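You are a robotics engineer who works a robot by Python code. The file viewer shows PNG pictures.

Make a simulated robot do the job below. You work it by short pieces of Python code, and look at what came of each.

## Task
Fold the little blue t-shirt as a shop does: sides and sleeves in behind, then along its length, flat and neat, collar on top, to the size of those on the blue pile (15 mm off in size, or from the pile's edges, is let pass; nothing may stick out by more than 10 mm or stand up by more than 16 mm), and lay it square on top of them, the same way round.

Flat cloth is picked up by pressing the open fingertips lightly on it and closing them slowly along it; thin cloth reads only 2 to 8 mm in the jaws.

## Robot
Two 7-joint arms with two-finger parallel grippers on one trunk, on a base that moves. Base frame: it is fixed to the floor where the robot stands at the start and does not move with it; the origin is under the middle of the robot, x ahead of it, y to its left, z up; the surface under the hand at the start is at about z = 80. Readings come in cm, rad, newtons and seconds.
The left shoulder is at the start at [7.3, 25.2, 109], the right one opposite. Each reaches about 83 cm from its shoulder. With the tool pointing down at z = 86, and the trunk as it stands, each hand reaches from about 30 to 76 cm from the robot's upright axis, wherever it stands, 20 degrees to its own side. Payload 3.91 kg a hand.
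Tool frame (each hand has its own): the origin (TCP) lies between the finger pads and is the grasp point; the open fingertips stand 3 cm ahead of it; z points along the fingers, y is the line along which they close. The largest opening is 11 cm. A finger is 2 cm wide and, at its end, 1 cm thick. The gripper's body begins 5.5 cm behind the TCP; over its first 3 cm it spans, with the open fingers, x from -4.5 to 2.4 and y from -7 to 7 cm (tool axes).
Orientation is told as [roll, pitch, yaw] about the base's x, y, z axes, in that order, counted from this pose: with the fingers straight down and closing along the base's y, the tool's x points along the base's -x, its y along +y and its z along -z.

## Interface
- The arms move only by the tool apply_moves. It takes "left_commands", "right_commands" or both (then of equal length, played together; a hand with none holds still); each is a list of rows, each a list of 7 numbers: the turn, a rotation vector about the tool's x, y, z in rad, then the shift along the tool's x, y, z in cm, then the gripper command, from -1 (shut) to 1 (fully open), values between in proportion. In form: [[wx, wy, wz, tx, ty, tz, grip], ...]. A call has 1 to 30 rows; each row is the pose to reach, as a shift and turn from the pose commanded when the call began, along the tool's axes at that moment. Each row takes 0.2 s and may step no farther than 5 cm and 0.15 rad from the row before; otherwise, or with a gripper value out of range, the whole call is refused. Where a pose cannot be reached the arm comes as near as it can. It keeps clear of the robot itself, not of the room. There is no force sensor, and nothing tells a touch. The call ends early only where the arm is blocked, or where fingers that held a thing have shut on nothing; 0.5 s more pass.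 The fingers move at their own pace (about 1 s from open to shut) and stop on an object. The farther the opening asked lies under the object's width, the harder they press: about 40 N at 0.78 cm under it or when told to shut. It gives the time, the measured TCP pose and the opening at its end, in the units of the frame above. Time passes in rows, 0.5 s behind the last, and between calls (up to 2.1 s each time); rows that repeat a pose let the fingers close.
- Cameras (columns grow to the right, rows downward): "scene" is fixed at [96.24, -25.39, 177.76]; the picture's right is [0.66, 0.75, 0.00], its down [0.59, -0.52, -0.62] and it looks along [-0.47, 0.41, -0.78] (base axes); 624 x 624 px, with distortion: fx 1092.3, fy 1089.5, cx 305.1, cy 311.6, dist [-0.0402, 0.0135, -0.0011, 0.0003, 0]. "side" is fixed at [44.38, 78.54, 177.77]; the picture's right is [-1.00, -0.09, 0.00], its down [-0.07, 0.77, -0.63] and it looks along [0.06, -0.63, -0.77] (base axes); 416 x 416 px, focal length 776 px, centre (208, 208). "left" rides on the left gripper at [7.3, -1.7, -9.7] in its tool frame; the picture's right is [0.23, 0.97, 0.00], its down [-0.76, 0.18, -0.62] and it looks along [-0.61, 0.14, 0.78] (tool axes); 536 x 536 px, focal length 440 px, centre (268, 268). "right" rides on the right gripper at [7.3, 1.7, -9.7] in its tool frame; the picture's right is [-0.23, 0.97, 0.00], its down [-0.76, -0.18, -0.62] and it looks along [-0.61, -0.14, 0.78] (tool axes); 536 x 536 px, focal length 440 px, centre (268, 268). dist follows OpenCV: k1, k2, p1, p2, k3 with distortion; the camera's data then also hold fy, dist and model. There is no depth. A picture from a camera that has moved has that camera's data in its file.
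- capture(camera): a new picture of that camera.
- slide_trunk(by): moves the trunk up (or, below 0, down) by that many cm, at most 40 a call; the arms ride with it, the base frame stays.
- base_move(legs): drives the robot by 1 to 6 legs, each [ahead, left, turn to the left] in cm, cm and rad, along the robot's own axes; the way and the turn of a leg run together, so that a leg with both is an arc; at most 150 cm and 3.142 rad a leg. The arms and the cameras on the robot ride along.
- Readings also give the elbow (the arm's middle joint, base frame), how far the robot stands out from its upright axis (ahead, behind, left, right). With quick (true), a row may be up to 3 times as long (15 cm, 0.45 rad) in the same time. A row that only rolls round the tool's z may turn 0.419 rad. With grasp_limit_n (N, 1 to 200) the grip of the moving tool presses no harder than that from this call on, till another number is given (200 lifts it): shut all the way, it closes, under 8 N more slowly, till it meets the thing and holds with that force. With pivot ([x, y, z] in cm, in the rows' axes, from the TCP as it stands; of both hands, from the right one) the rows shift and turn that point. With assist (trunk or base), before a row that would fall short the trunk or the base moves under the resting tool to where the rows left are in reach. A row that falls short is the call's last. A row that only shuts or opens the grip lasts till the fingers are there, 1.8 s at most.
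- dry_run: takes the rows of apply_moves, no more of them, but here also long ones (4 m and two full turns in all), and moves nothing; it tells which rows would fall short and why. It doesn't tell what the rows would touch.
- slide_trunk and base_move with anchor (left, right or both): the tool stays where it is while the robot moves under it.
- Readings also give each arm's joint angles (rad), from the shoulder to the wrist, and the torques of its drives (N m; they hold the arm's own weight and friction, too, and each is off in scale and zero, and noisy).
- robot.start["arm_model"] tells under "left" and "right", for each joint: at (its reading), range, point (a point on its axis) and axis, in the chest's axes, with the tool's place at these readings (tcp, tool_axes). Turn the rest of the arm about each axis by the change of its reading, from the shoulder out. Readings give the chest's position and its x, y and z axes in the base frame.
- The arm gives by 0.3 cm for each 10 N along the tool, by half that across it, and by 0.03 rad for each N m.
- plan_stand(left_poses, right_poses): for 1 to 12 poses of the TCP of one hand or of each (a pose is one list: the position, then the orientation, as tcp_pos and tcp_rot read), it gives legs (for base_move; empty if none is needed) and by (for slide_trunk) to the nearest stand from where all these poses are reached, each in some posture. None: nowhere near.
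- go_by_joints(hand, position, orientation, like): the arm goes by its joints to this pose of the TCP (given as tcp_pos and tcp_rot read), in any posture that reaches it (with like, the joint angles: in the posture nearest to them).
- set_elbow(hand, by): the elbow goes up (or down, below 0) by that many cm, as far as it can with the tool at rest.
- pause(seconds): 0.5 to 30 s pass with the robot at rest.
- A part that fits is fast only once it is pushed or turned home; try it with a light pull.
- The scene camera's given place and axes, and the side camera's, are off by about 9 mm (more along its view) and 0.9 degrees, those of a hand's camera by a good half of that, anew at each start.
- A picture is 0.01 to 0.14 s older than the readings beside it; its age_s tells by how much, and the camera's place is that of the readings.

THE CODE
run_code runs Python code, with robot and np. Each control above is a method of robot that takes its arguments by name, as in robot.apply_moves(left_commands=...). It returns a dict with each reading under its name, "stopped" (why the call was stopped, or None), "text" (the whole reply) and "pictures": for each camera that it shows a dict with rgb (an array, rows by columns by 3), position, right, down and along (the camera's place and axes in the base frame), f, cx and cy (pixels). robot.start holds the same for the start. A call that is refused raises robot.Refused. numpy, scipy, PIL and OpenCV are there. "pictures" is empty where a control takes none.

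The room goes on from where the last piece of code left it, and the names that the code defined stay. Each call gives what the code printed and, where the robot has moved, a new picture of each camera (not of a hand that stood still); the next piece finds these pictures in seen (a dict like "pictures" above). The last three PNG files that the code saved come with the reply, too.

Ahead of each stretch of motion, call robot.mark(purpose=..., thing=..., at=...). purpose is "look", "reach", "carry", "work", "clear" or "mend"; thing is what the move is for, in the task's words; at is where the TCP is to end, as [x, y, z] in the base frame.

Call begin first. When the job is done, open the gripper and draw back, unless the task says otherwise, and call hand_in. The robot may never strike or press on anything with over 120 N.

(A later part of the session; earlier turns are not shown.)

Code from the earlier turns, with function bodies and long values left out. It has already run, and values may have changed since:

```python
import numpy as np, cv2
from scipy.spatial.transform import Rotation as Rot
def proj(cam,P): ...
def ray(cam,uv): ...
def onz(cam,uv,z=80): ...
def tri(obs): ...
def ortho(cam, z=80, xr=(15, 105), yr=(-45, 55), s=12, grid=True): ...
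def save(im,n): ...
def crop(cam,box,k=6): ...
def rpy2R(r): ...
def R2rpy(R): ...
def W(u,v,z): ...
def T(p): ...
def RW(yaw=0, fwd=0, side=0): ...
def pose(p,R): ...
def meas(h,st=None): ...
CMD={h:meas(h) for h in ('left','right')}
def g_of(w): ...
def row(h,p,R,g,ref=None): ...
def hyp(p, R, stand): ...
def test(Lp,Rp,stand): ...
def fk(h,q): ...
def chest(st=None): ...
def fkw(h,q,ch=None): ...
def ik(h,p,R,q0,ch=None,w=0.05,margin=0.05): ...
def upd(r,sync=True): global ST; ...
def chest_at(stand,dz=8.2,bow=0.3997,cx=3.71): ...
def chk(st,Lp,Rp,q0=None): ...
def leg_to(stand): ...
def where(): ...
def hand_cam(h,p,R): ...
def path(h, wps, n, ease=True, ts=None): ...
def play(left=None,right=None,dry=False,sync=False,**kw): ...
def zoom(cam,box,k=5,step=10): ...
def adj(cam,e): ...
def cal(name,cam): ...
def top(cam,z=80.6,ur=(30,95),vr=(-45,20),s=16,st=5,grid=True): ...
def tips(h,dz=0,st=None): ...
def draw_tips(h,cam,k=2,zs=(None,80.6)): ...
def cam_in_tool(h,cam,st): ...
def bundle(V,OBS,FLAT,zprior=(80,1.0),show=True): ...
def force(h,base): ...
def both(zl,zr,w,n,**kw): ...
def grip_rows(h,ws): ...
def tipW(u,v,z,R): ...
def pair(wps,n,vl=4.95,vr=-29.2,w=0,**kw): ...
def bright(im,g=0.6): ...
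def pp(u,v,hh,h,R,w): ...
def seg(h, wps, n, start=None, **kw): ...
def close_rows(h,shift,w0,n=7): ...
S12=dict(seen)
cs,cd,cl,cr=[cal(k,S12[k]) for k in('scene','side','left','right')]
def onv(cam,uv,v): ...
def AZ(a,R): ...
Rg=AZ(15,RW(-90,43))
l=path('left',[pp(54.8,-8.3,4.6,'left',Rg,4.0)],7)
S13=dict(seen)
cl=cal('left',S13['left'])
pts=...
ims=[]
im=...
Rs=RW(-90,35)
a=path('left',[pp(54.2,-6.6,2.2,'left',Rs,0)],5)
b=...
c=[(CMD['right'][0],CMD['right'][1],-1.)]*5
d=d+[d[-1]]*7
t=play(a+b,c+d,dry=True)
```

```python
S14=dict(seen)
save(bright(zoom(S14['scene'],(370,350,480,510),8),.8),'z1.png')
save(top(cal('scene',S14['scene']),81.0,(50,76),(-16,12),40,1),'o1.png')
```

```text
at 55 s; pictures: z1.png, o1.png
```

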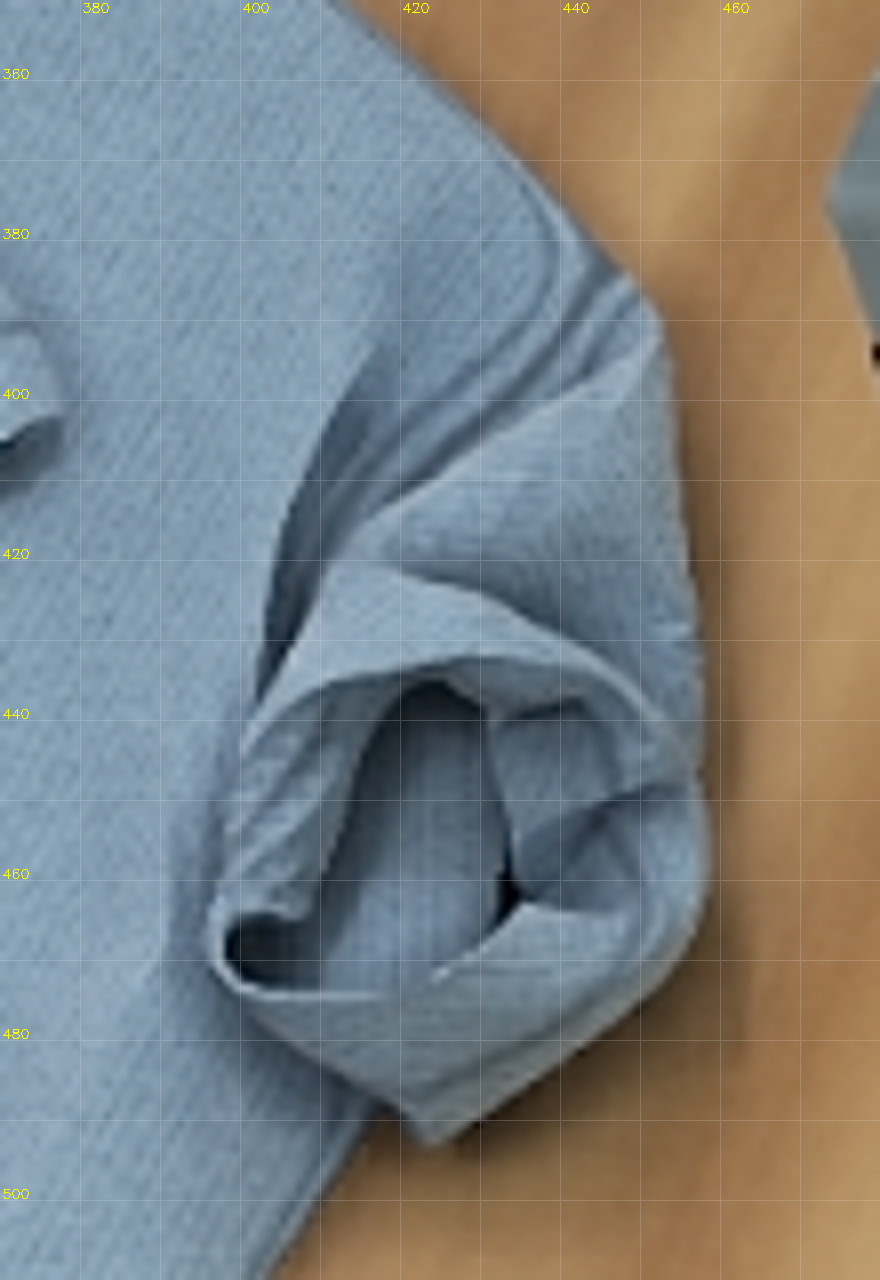

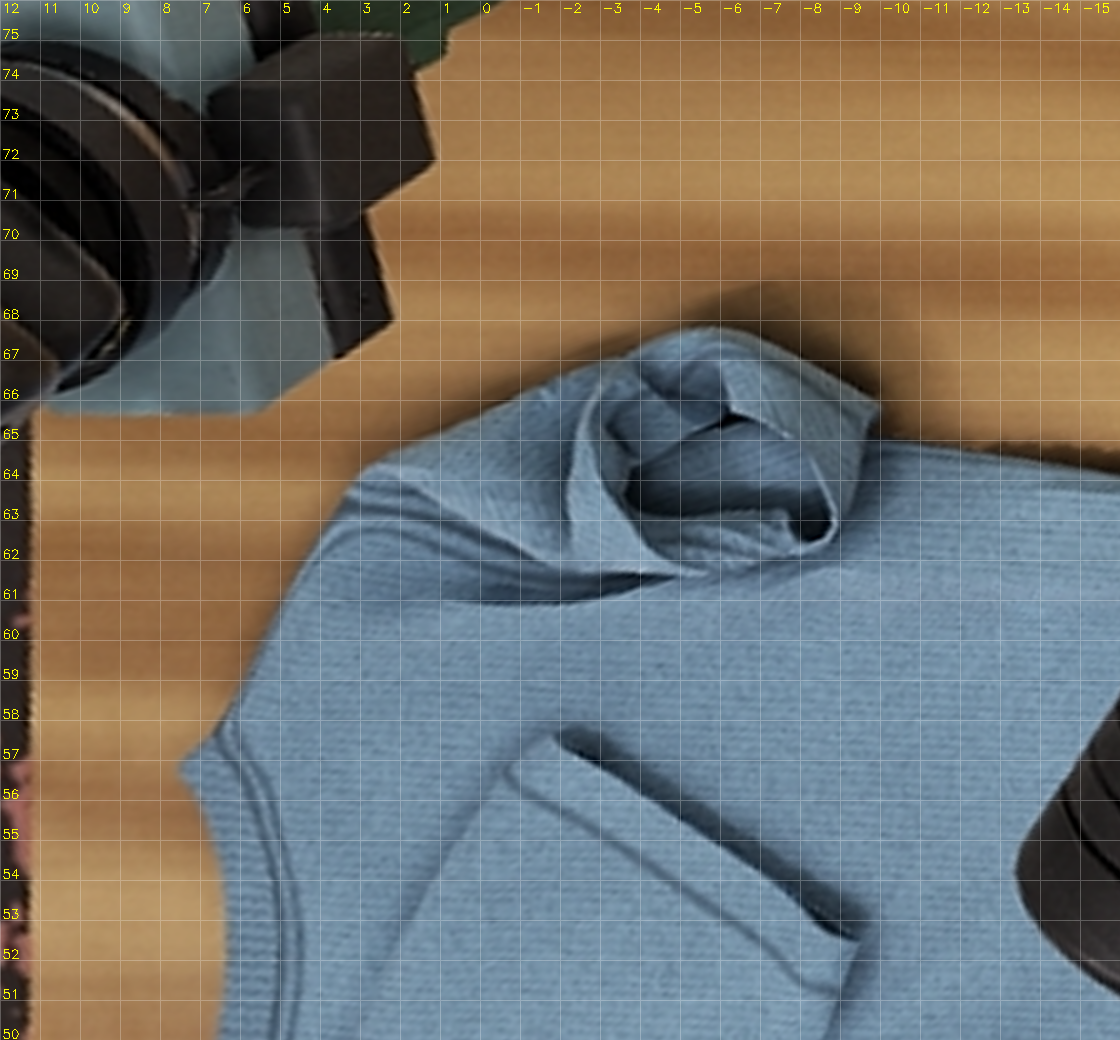

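```python
l=path('left',[pp(72,-2,7.5,'left',RW(-90,10),4),pp(65.5,-1.5,7.5,'left',RW(-90,0),7)],7)
robot.mark(purpose='mend',thing='blue t-shirt, bunched sleeve',at=list(l[-1][0]))
r=play(left=l); where()
```

```text
stand [  8.7 -10.3] 0.0
left [65.42 -1.5  90.42] cmd [65.5  -1.5  90.36] z-axis [ 0. -0. -1.] w 7.0 q [1.819, 0.323, -1.569, 1.319, 1.438, -1.489, -0.572] tq [27.54, 0.27, 5.62, 1.63, 0.11, -0.12, -0.05]
right [ 61.22 -29.81  84.06] cmd [ 61.25 -29.8   84.  ] z-axis [-0. -0. -1.] w 0.21 q [1.747, 0.634, -1.672, 1.578, 1.382, -1.342, -0.593] tq [18.01, 0.03, 5.33, 3.37, 0.1, -0.59, -0.08]
at 57 s; pictures: scene, left, side
```

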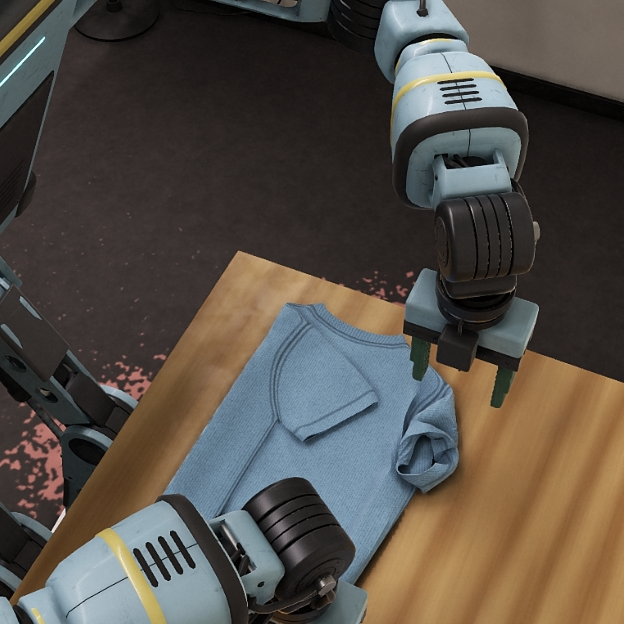

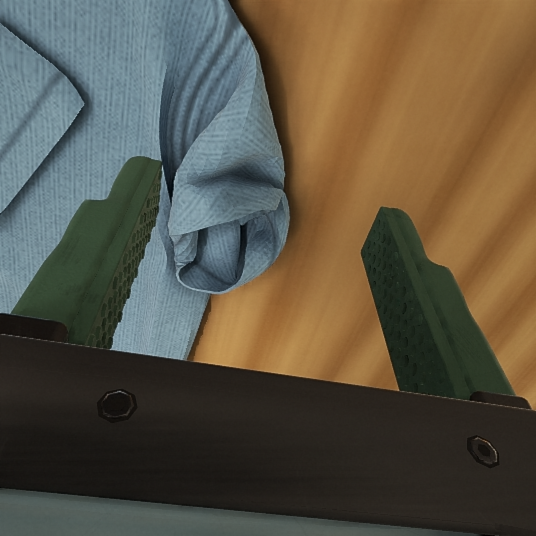

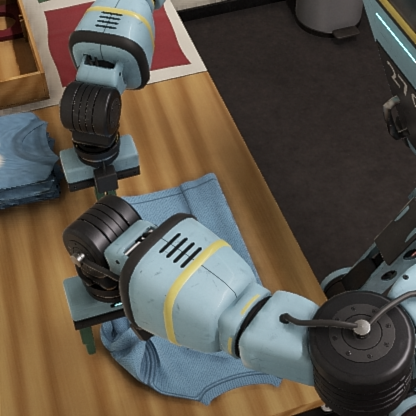

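```python
S15=dict(seen)
save(bright(zoom(S15['left'],(150,100,310,310),6),.8),'z1.png')
save(bright(zoom(S15['scene'],(385,380,470,505),10),.8),'z2.png')
```

```text
at 57 s; pictures: z1.png, z2.png
```

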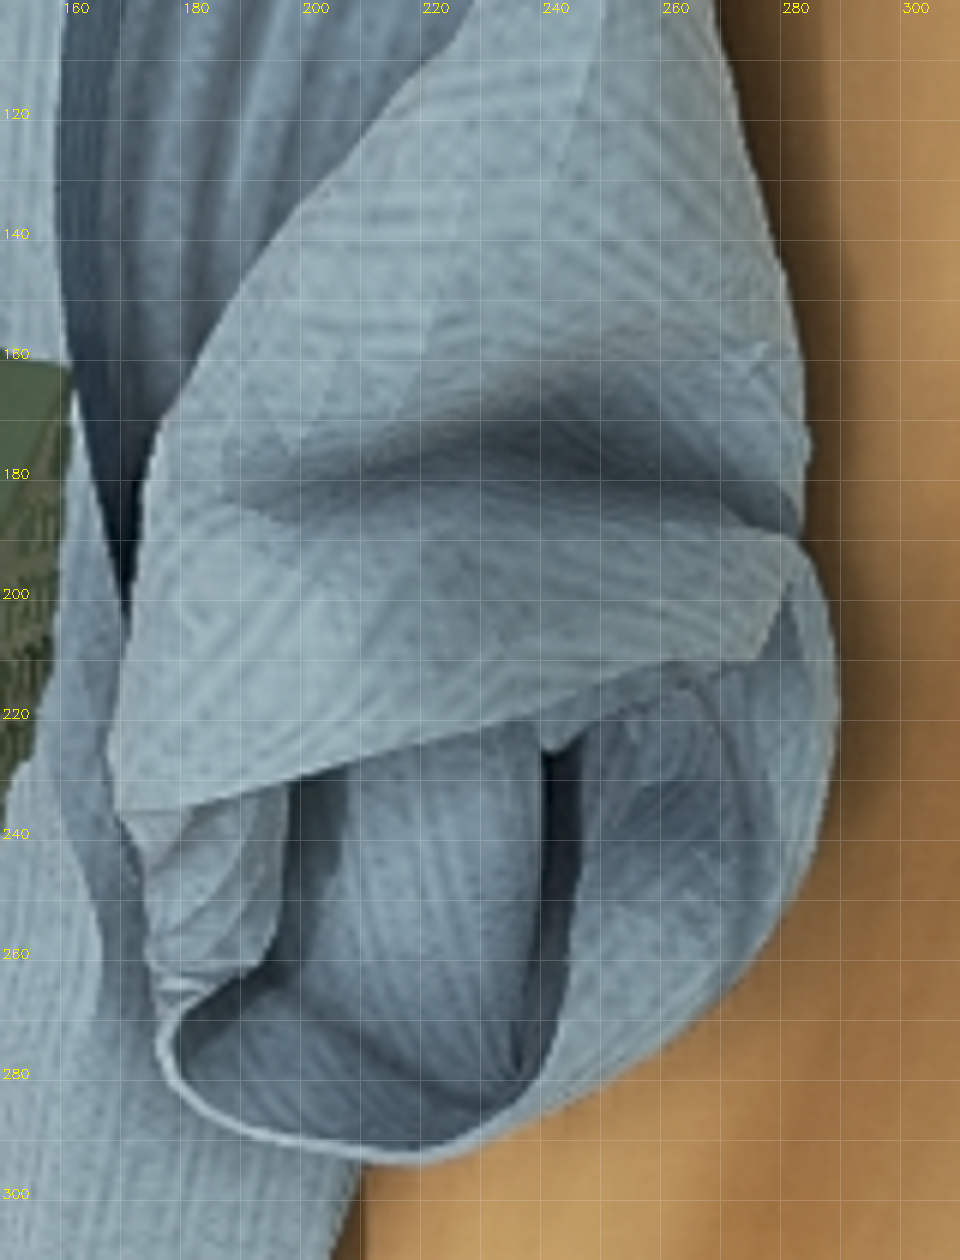

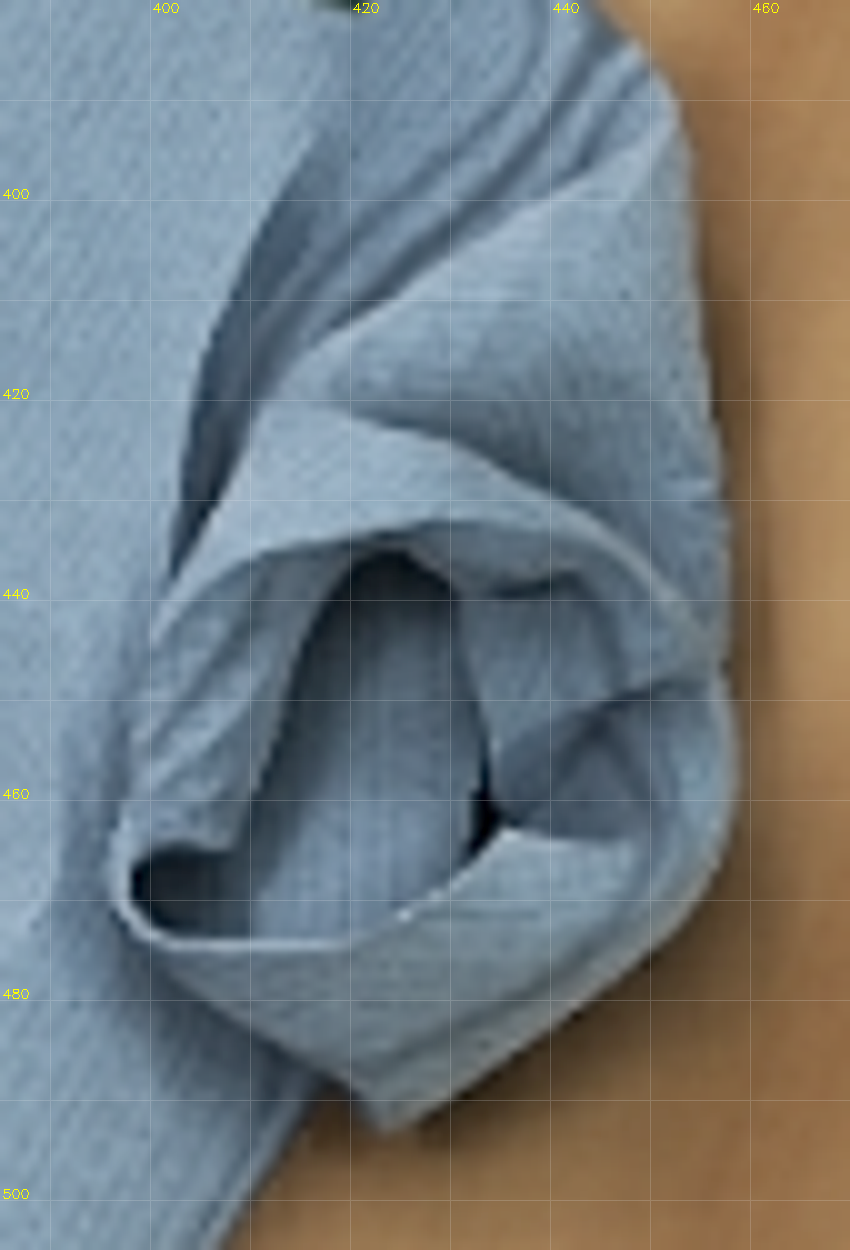

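```python
cl,cs=cal('left',S15['left']),cal('scene',S15['scene'])
for nm,a,b in [('inv corner',(241,226),(431,439)),('crest mid',(220,224),(425,432.5)),('crest near',(170,235),(401,443)),('crest far',(275,210),(447,437)),('near inv',(193,261),(408,465)),('near inv2',(198,232),(415,443)),('B',(177,275),(397,468)),('far rim',(240,275),(436,463)),('rim right',(205,292),(410,474.5)),('far inv',(247,235),(434,457)),('far wall',(289,220),(458,455)),('armpit',(210,295),(418,490)),('floor',(230,252),(427,452))]:
    P,e=tri([(cl,a),(cs,b)]); print(nm,T(P).round(1),np.round(e,2))
```

```text
inv corner [64.8 -5.1 83.2] [0.19 0.19]
crest mid [63.9 -4.9 83.6] [0.08 0.08]
crest near [61.9 -6.6 82.8] [0.07 0.07]
crest far [66.2 -4.1 83. ] [0.18 0.18]
near inv [63.2 -8.4 82.2] [0.19 0.19]
near inv2 [63.2 -6.1 82.9] [0.08 0.08]
B [62.5 -9.3 82.5] [0.12 0.12]
far rim [65.7 -7.7 83.4] [0.31 0.31]
rim right [64.  -9.7 83. ] [0.09 0.09]
far inv [65.5 -6.3 82.1] [0. 0.]
far wall [67.4 -5.1 81.9] [0.15 0.15]
armpit [ 64.8 -10.6  82.1] [0.55 0.55]
floor [64.8 -6.7 83.2] [0.01 0.01]
at 57 s; pictures: none, as the robot has not moved
```

```python
Ri=RW(-180,0)
l=path('left',[pp(64.4,-7.3,5.0,'left',Ri,0)],14)
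t=play(left=l,dry=True)
if 'every row' in t:
    robot.mark(purpose='mend',thing='blue t-shirt, bunched sleeve',at=list(W(64.4,-7.3,83.8)))
    r=play(left=l); where()
    c=robot.capture(camera='left')['pictures']['left']
    save(draw_tips('left',c,zs=(None,82.8)),'z1.png')
```

```text
every row is in reach
stand [  8.7 -10.3] 0.0
left [64.39 -7.31 87.87] cmd [64.4  -7.3  87.86] z-axis [-0. -0. -1.] w 0.0 q [1.803, 0.176, -1.634, 1.225, 1.449, -1.428, -2.08] tq [27.5, 0.22, 5.55, 1.51, -0.03, 0.01, -0.06]
right [ 61.23 -29.82  84.05] cmd [ 61.25 -29.8   84.  ] z-axis [-0. -0. -1.] w 0.21 q [1.745, 0.634, -1.672, 1.576, 1.382, -1.34, -0.595] tq [17.75, 0.56, 5.74, 2.9, 0.14, -0.54, -0.06]
at 60 s; pictures: scene, left, side, z1.png
```

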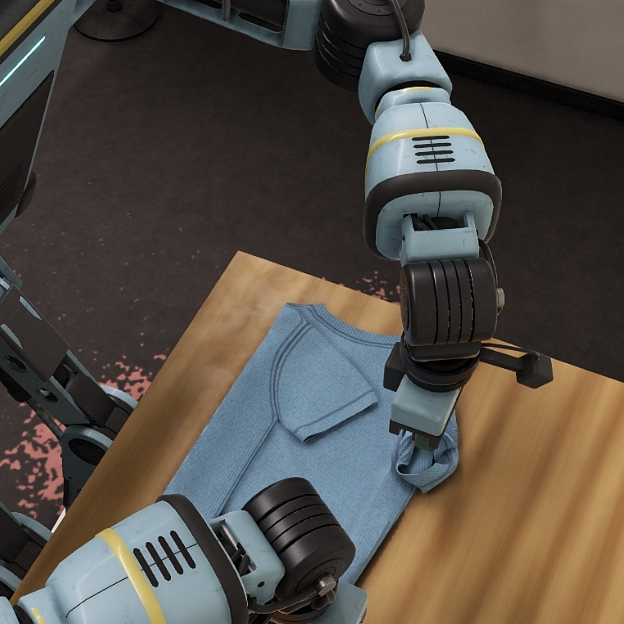

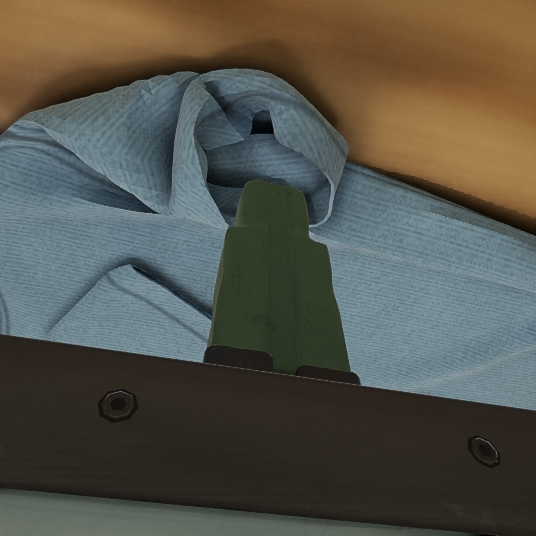

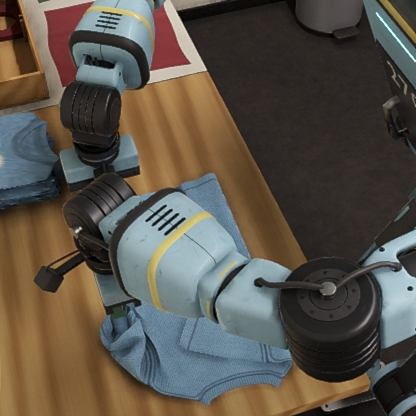

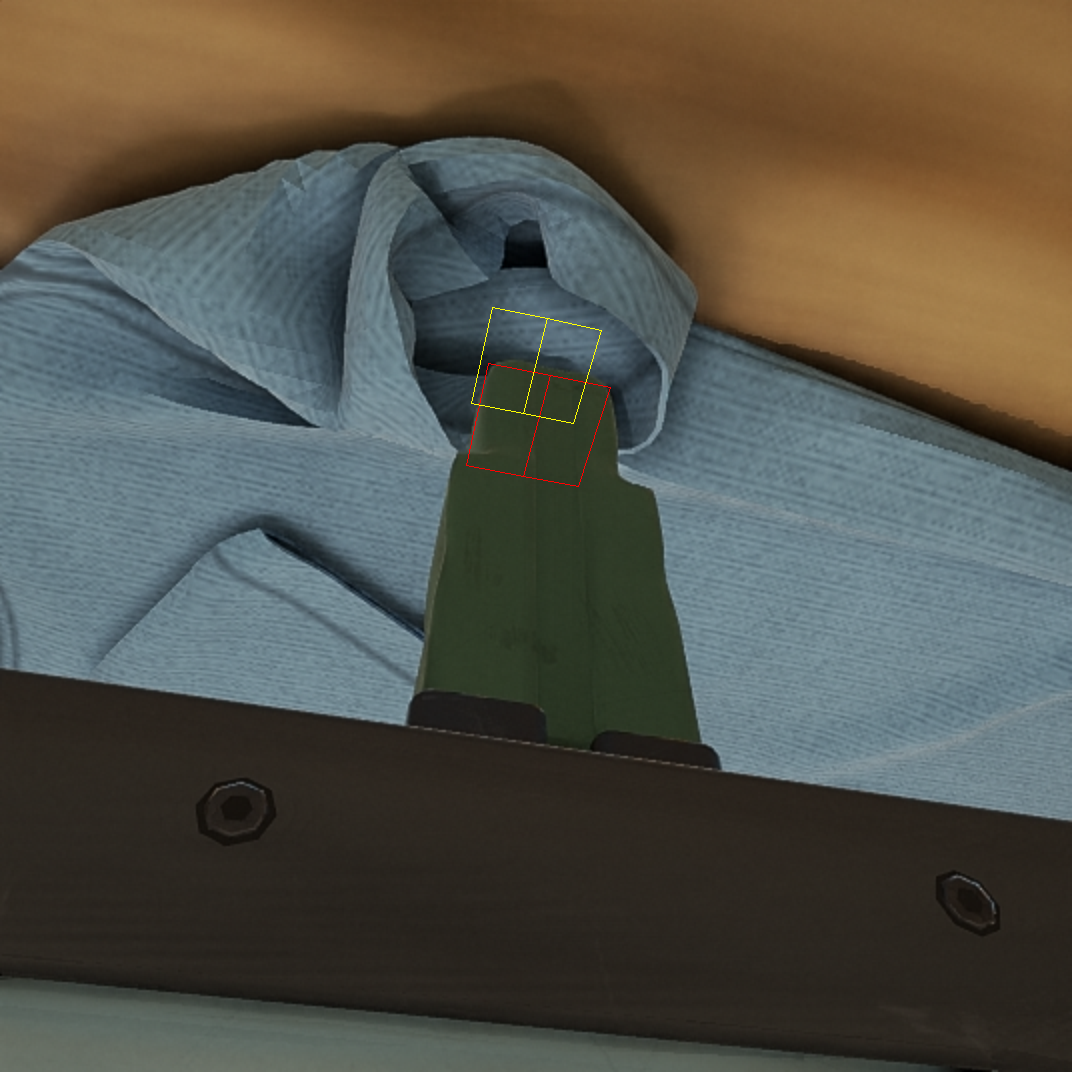

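```python
a=path('left',[pp(64.55,-7.25,1.1,'left',Ri,0)],5)
b=seg('left',[pp(64.55,-7.1,1.3,'left',Ri,5.0)],7,start=a[-1],ease=False)
r=play(left=a+b); where()
```

```text
stand [  8.7 -10.3] 0.0
left [64.57 -7.08 84.2 ] cmd [64.55 -7.1  84.16] z-axis [-0. -0. -1.] w 4.97 q [1.754, 0.159, -1.672, 1.168, 1.426, -1.363, -2.112] tq [26.86, 0.44, 5.16, 2.6, -0.03, 0.02, 0.06]
right [ 61.23 -29.82  84.05] cmd [ 61.25 -29.8   84.  ] z-axis [-0. -0. -1.] w 0.21 q [1.744, 0.632, -1.672, 1.574, 1.382, -1.34, -0.595] tq [17.07, 0.41, 5.96, 2.79, 0.14, -0.52, -0.08]
at 63 s; pictures: scene, left, side
```

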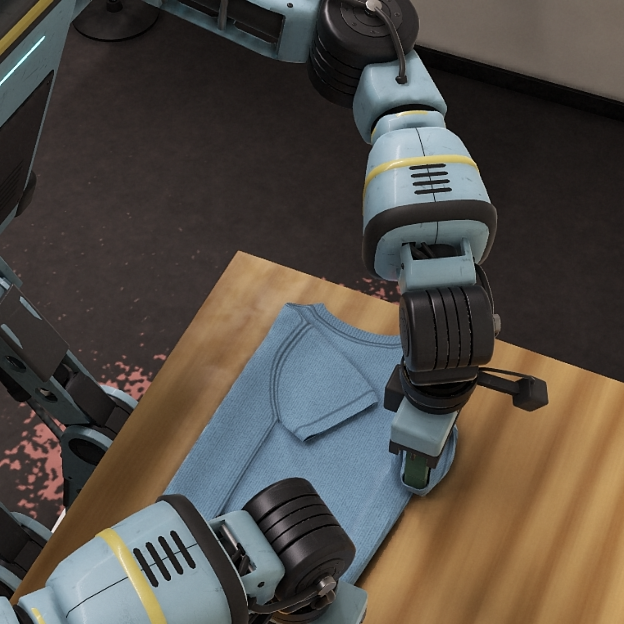

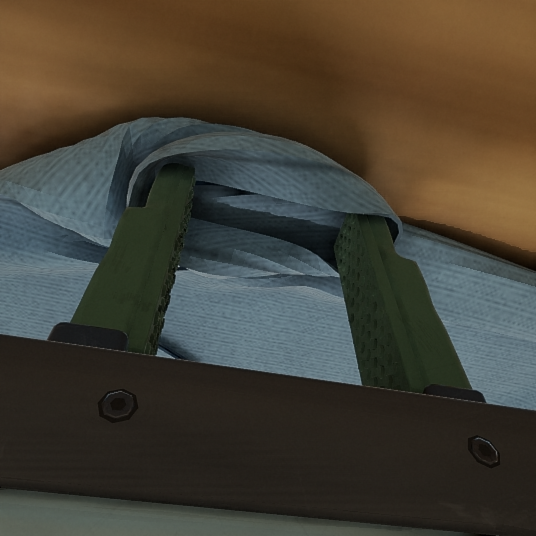

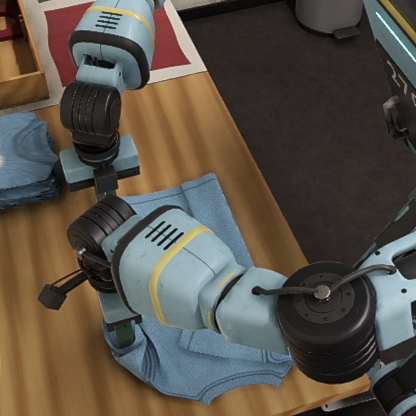

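```python
save(bright(zoom(seen['left'],(90,100,420,320),4),.7),'z1.png')
```

```text
at 63 s; pictures: z1.png
```

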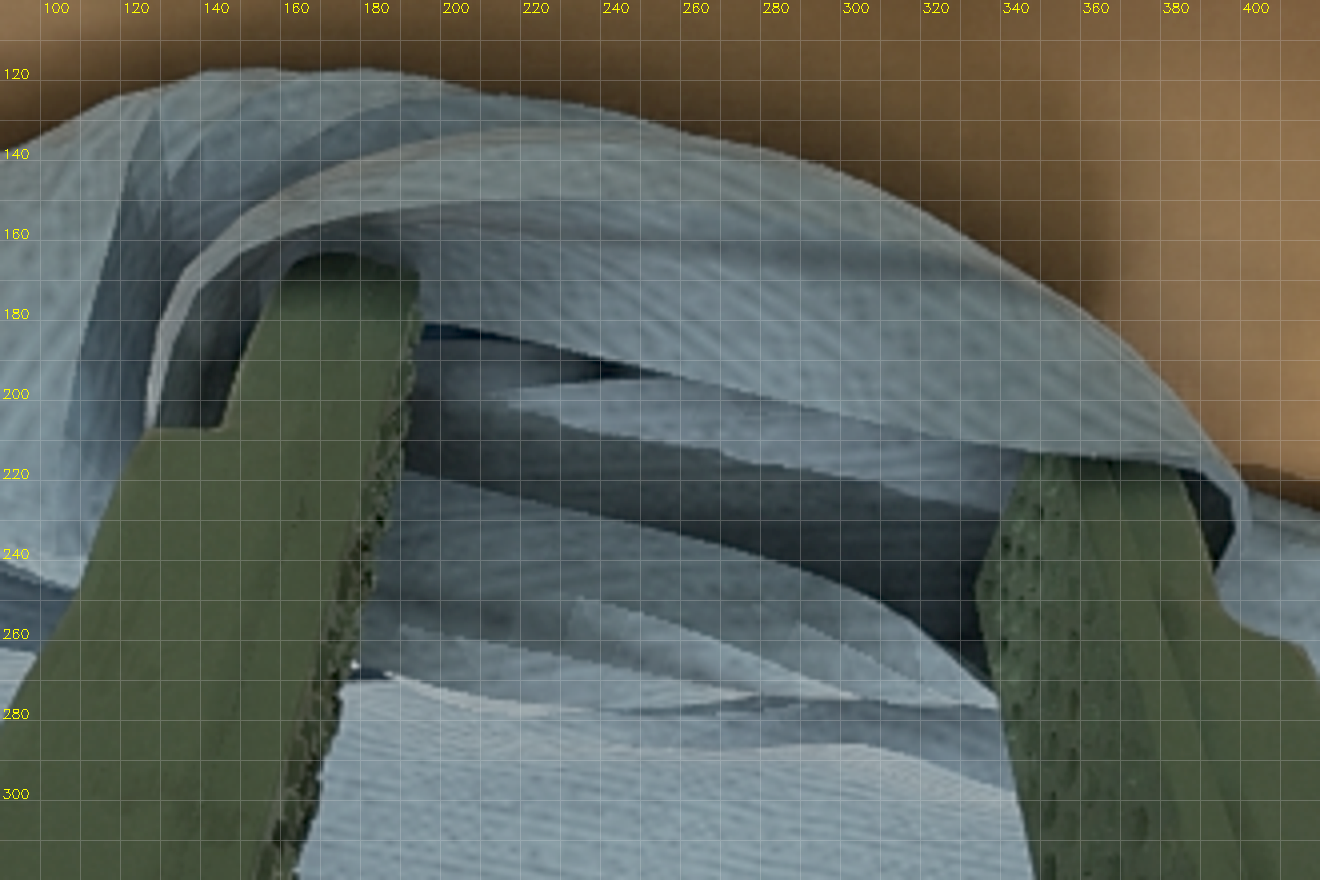

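```python
a=path('left',[pp(64.55,-7.0,0.8,'left',Ri,5.3),pp(64.55,-6.9,0.9,'left',Ri,6.5)],5,ease=False,ts=[.4,1])
b=seg('left',[pp(64.2,-6.7,3.2,'left',Ri,6.5)],5,start=a[-1])
r=play(left=a+b); where()
save(bright(zoom(robot.capture(camera='left')['pictures']['left'],(60,60,460,340),3),.7),'z1.png')
```

```text
stand [  8.7 -10.3] 0.0
left [64.21 -6.69 86.12] cmd [64.2  -6.7  86.06] z-axis [-0. -0. -1.] w 6.44 q [1.778, 0.187, -1.653, 1.225, 1.435, -1.396, -2.089] tq [27.71, 0.06, 5.48, 1.52, 0.05, -0.1, 0.09]
right [ 61.23 -29.82  84.05] cmd [ 61.25 -29.8   84.  ] z-axis [-0. -0. -1.] w 0.21 q [1.744, 0.632, -1.672, 1.574, 1.382, -1.34, -0.595] tq [17.22, 0.65, 5.58, 2.98, 0.17, -0.57, -0.21]
at 66 s; pictures: scene, left, side, z1.png
```

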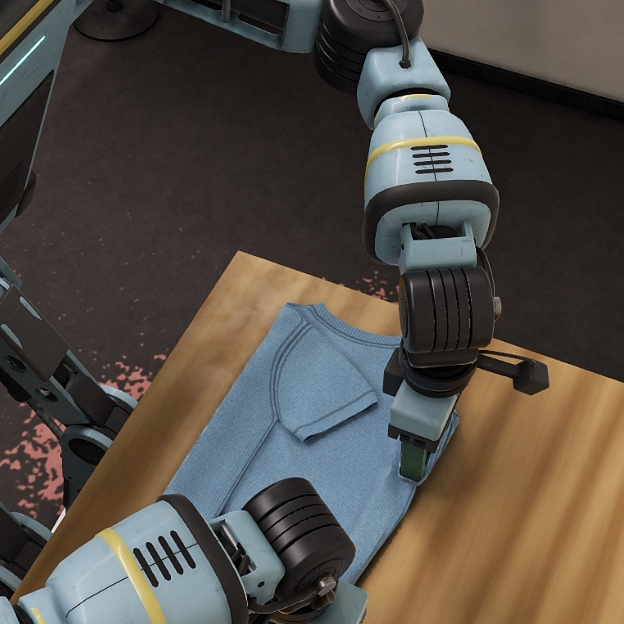

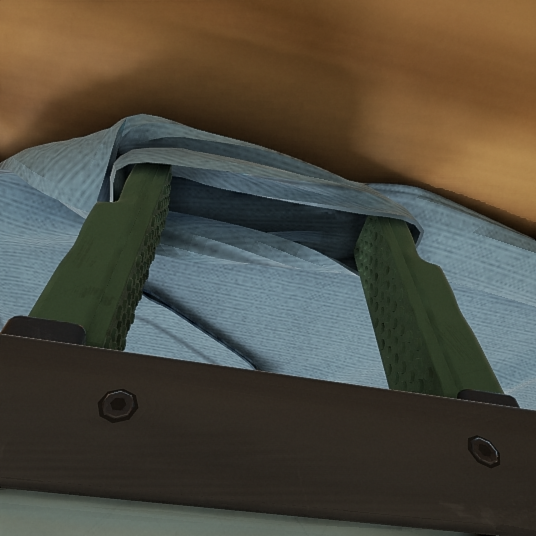

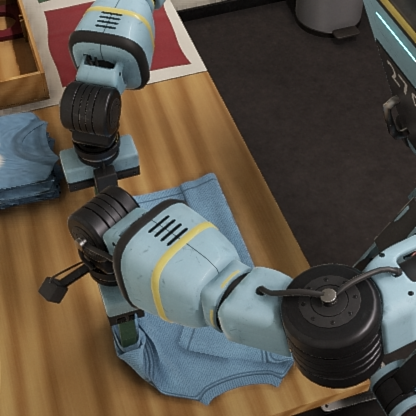

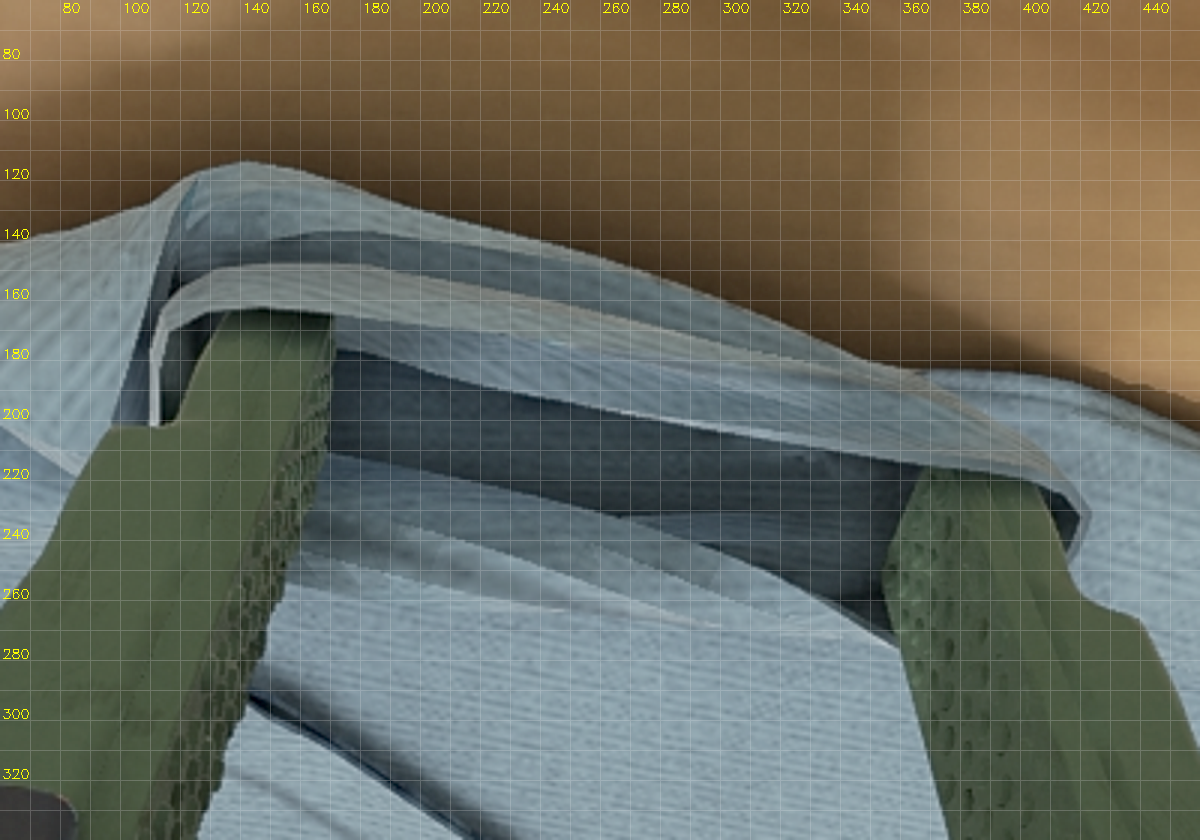

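```python
l=path('left',[pp(62.5,-6.3,6.3,'left',RW(-180,0,6),6.5),pp(59.3,-5.8,8.6,'left',AZ(4,RW(-180,10,12)),6.5)],10)
rr=path('right',[pp(60.4,-29.8,1.8,'right',RW(90,3,3),0),pp(58.7,-29.75,2.5,'right',RW(90,14,6),0)],10)
t=play(l,rr,dry=True)
if 'every row' in t:
    robot.mark(purpose='work',thing='blue t-shirt: fold second side and sleeve',at=list(W(48,-5,84.6)))
    r=play(l,rr); where()
    save(bright(zoom(robot.capture(camera='left')['pictures']['left'],(20,0,500,340),2),.7),'z1.png')
```

```text
every row is in reach
stand [  8.7 -10.3] 0.0
left [58.78 -6.39 91.34] cmd [58.82 -6.45 91.35] z-axis [ 0.16  0.22 -0.96] w 6.44 q [1.925, 0.202, -1.745, 1.587, 1.325, -1.576, -1.677] tq [25.62, -0.18, 5.96, 0.78, -0.03, -0.39, -0.1]
right [ 57.94 -30.08  85.88] cmd [ 57.97 -30.05  85.89] z-axis [ 0.24  0.1  -0.96] w 0.21 q [1.737, 0.829, -1.682, 1.934, 1.121, -1.169, -0.36] tq [14.67, 0.71, 5.49, 3.7, -0.01, -0.22, -0.17]
at 68 s; pictures: scene, right, left, side, z1.png
```

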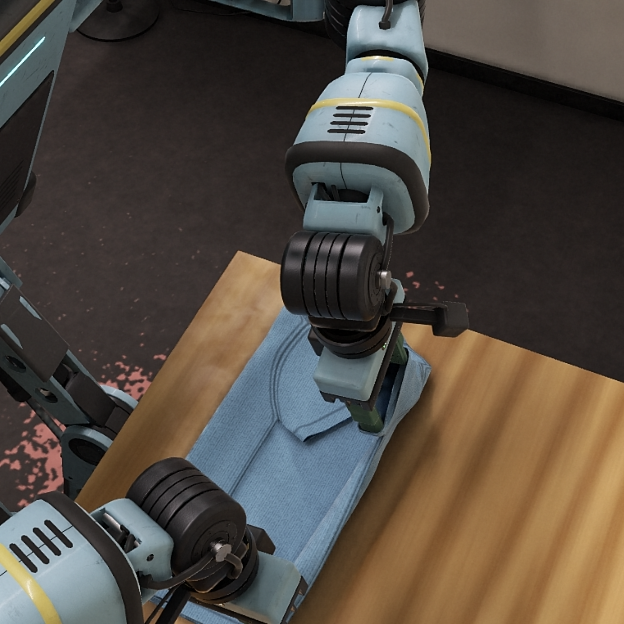

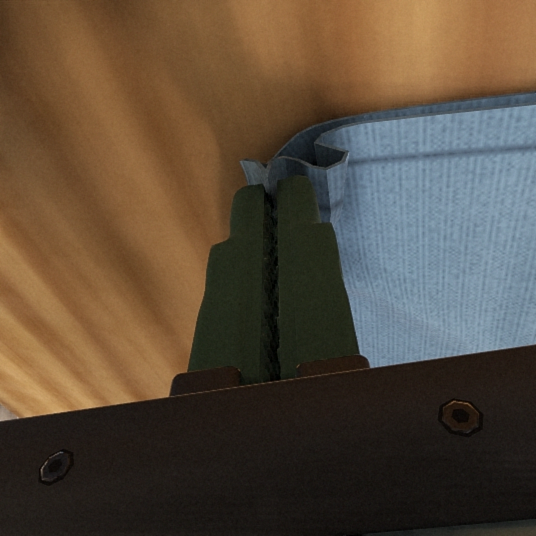

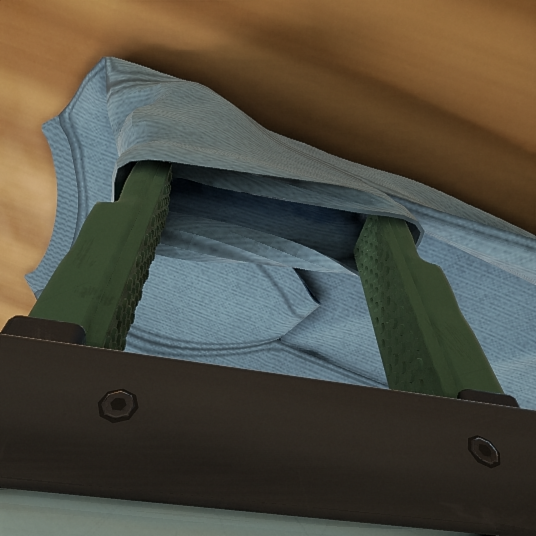

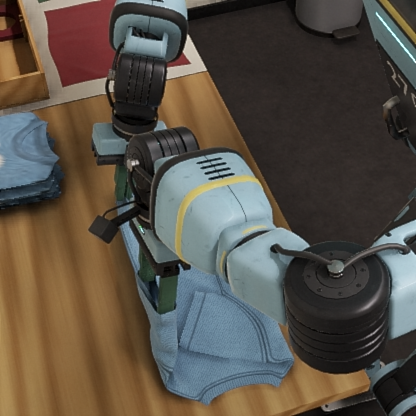

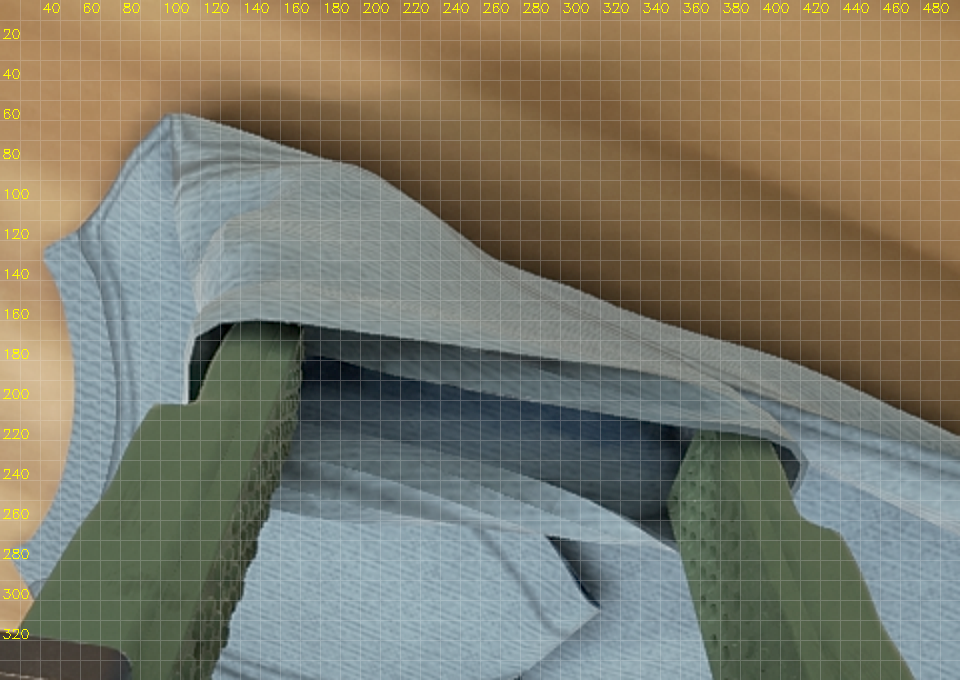

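```python
for az,tl in((18,35),(15,30),(12,25)):
    l=path('left',[pp(54,-5.2,6.6,'left',AZ(az*.6,RW(-180,tl*.7,6)),6.5),pp(49.9,-4.7,2.5,'left',AZ(az,RW(-180,tl,0)),6.5)],12)
    rr=path('right',[pp(57.2,-29.7,2.3,'right',RW(90,24,4),0),pp(56.2,-29.65,1.7,'right',RW(90,32,2),0)],12)
    t=play(l,rr,dry=True)
    if 'every row' in t:
        r=play(l,rr); where(); break
```

```text
every row is in reach
stand [  8.7 -10.3] 0.0
left [48.22 -5.26 84.83] cmd [48.26 -5.23 84.82] z-axis [ 0.54  0.17 -0.82] w 6.44 q [1.775, 0.22, -1.972, 2.087, 0.717, -1.702, -0.827] tq [19.16, 0.31, 4.84, 3.25, -0.29, -0.5, 0.02]
right [ 54.64 -29.75  84.75] cmd [ 54.61 -29.74  84.74] z-axis [ 0.53  0.03 -0.85] w 0.21 q [1.618, 0.867, -1.747, 2.18, 0.55, -1.258, -0.023] tq [12.37, 1.23, 4.8, 4.9, -0.38, -0.55, -0.12]
at 71 s; pictures: scene, right, left, side
```

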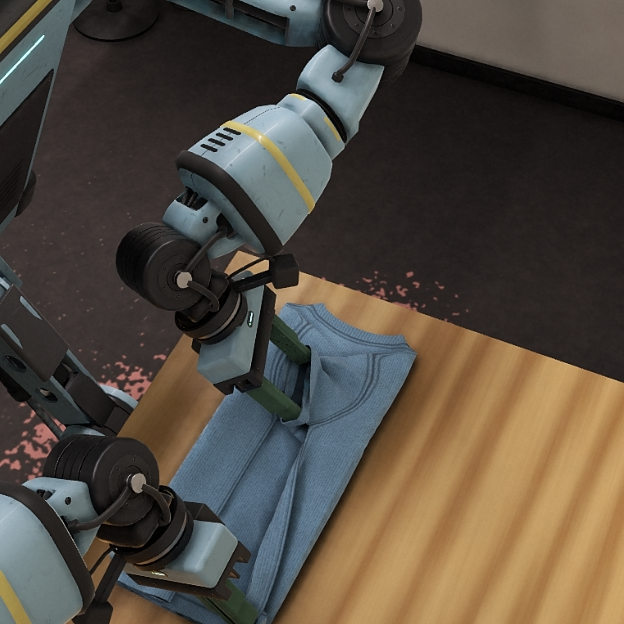

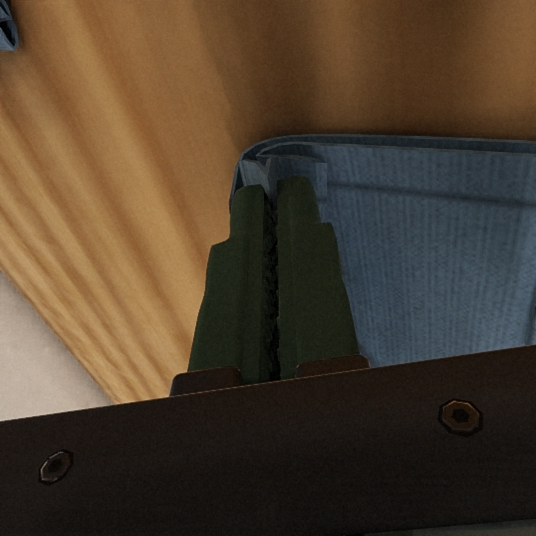

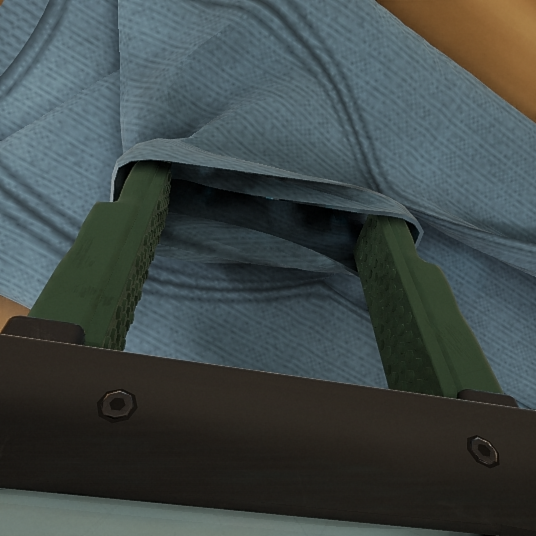

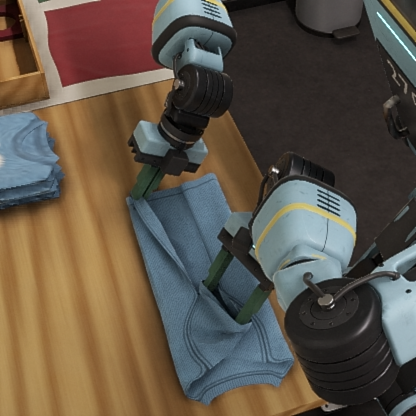

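```python
S16=dict(seen)
def tops(S,z=81.0,ur=(38,66),vr=(-36,12),s=26):
    return np.vstack([top(cal('scene',S['scene']),z,ur,vr,s,1),top(cal('side',S['side']),z,ur,vr,s,1)])
save(tops(S16),'o1.png')
save(bright(crop(S16['right'],(210,110,370,240),7)),'z1.png')
```

```text
at 71 s; pictures: o1.png, z1.png
```

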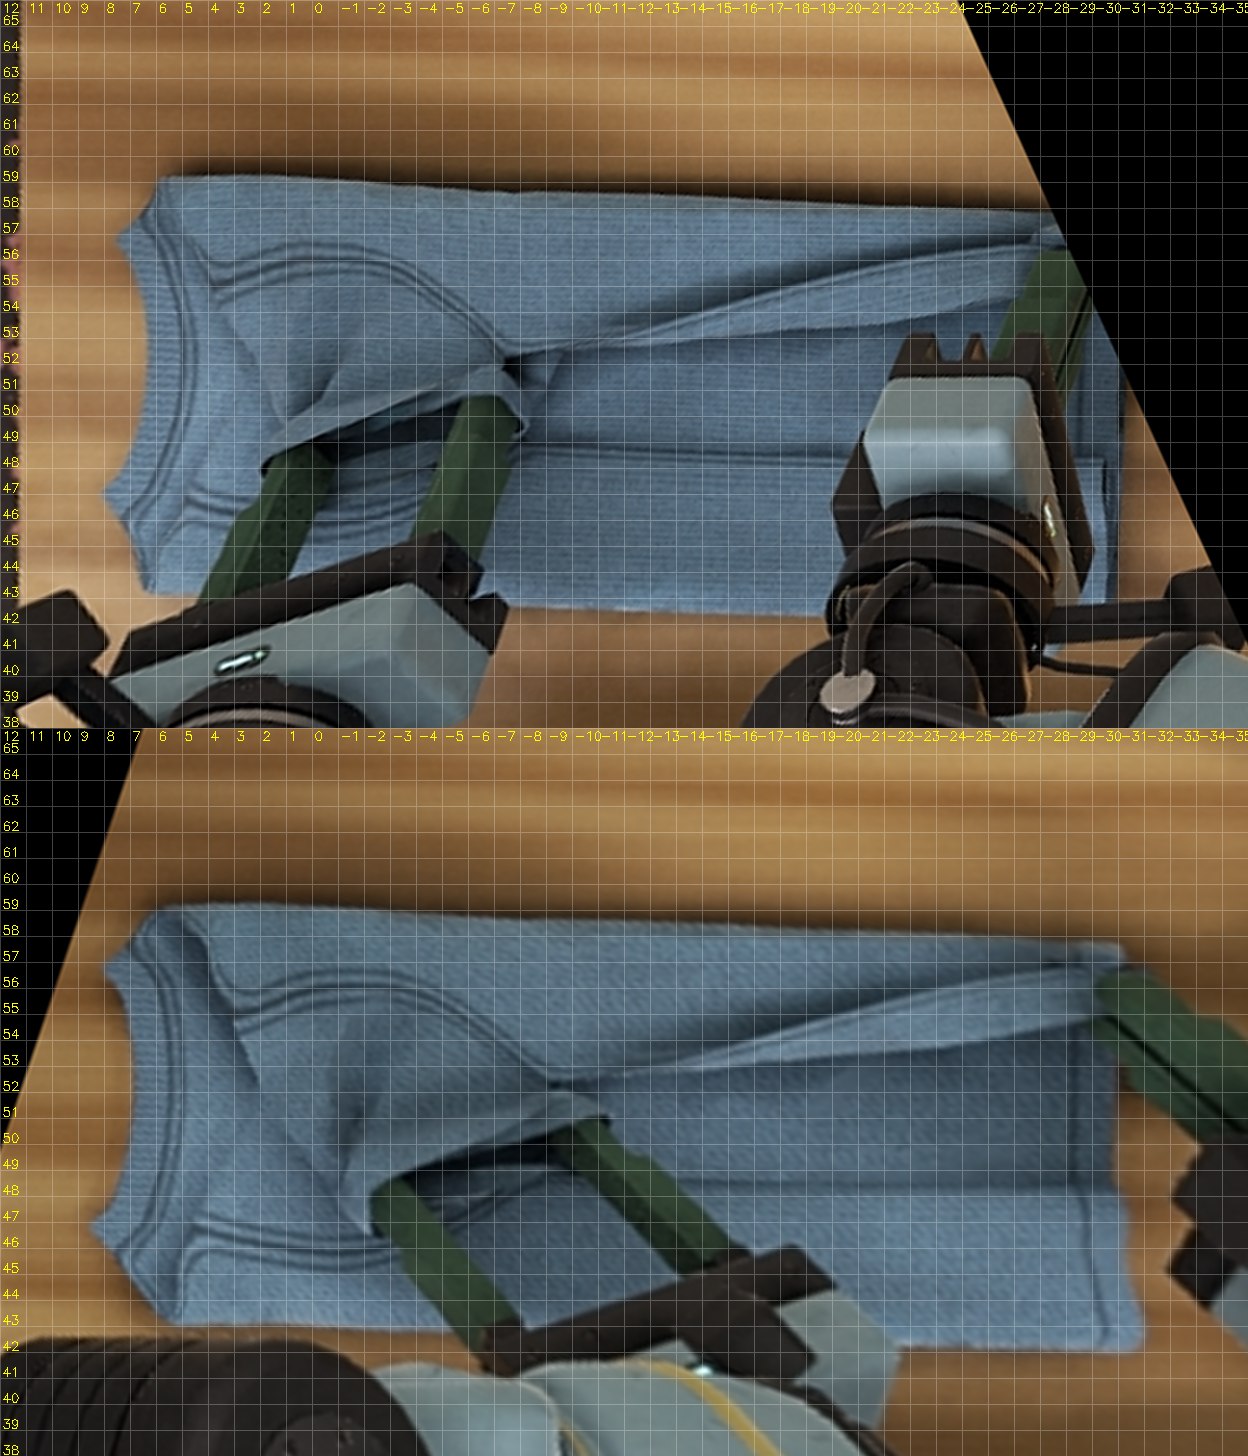

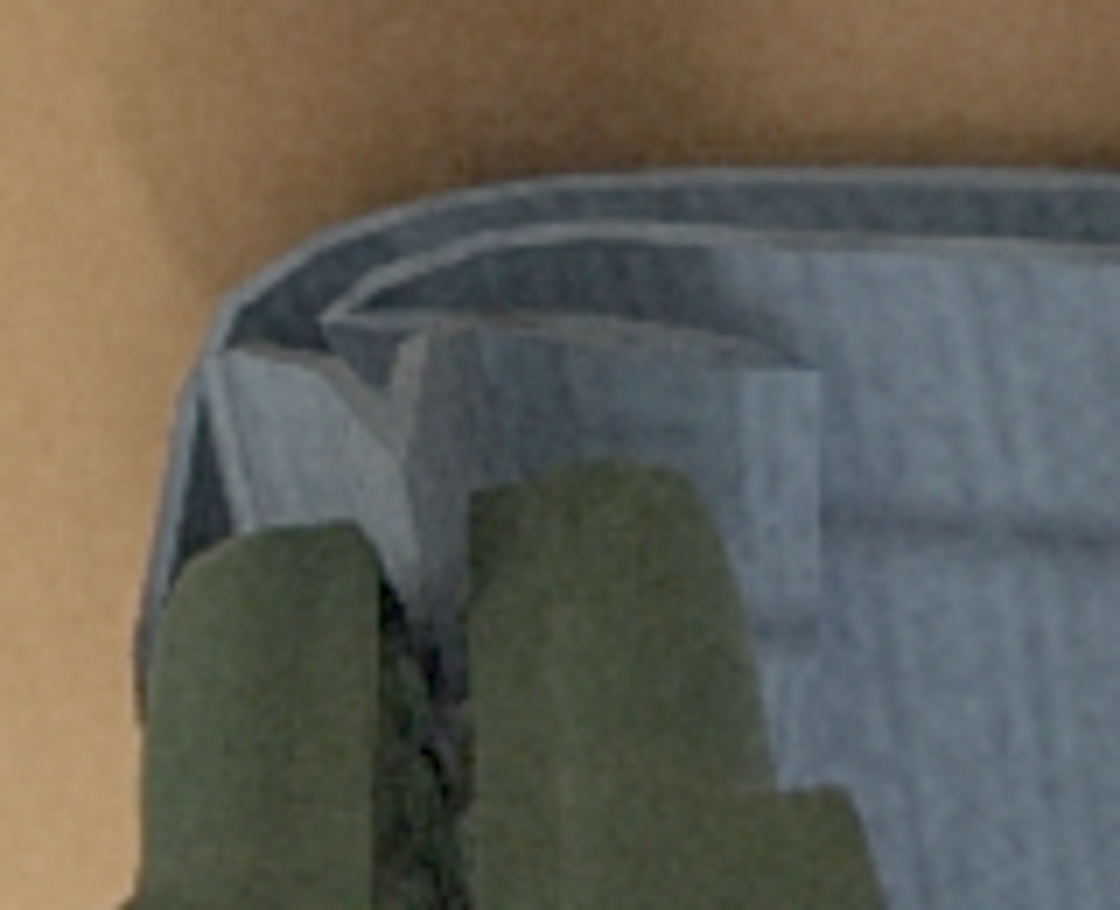

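```python
Rf=AZ(18,RW(-180,40,0))
l=path('left',[pp(50.9,-4.5,2.1,'left',Rf,6.5)],4)
rr=path('right',[pp(56.9,-29.65,1.5,'right',RW(90,32,2),0)],4)
r2=seg('right',[pp(56.3,-29.65,1.7,'right',RW(90,22,0),3.2)],4,start=rr[-1],ease=False)
l=l+[l[-1]]*4
t=play(l,rr+r2,dry=True)
if 'every row' in t:
    r=play(l,rr+r2); where()
```

```text
every row is in reach
stand [  8.7 -10.3] 0.0
left [49.03 -5.05 84.28] cmd [49.07 -5.1  84.26] z-axis [ 0.61  0.19 -0.77] w 6.44 q [1.773, 0.195, -2.019, 2.068, 0.641, -1.737, -0.799] tq [19.58, 0.17, 4.82, 3.49, -0.29, -0.75, 0.07]
right [ 55.14 -29.61  85.04] cmd [ 55.18 -29.65  84.98] z-axis [ 0.37 -0.   -0.93] w 3.22 q [1.703, 0.82, -1.74, 2.091, 0.838, -1.278, -0.145] tq [14.63, 0.56, 5.68, 3.36, -0.06, -0.54, -0.05]
at 73 s; pictures: scene, right, left, side
```

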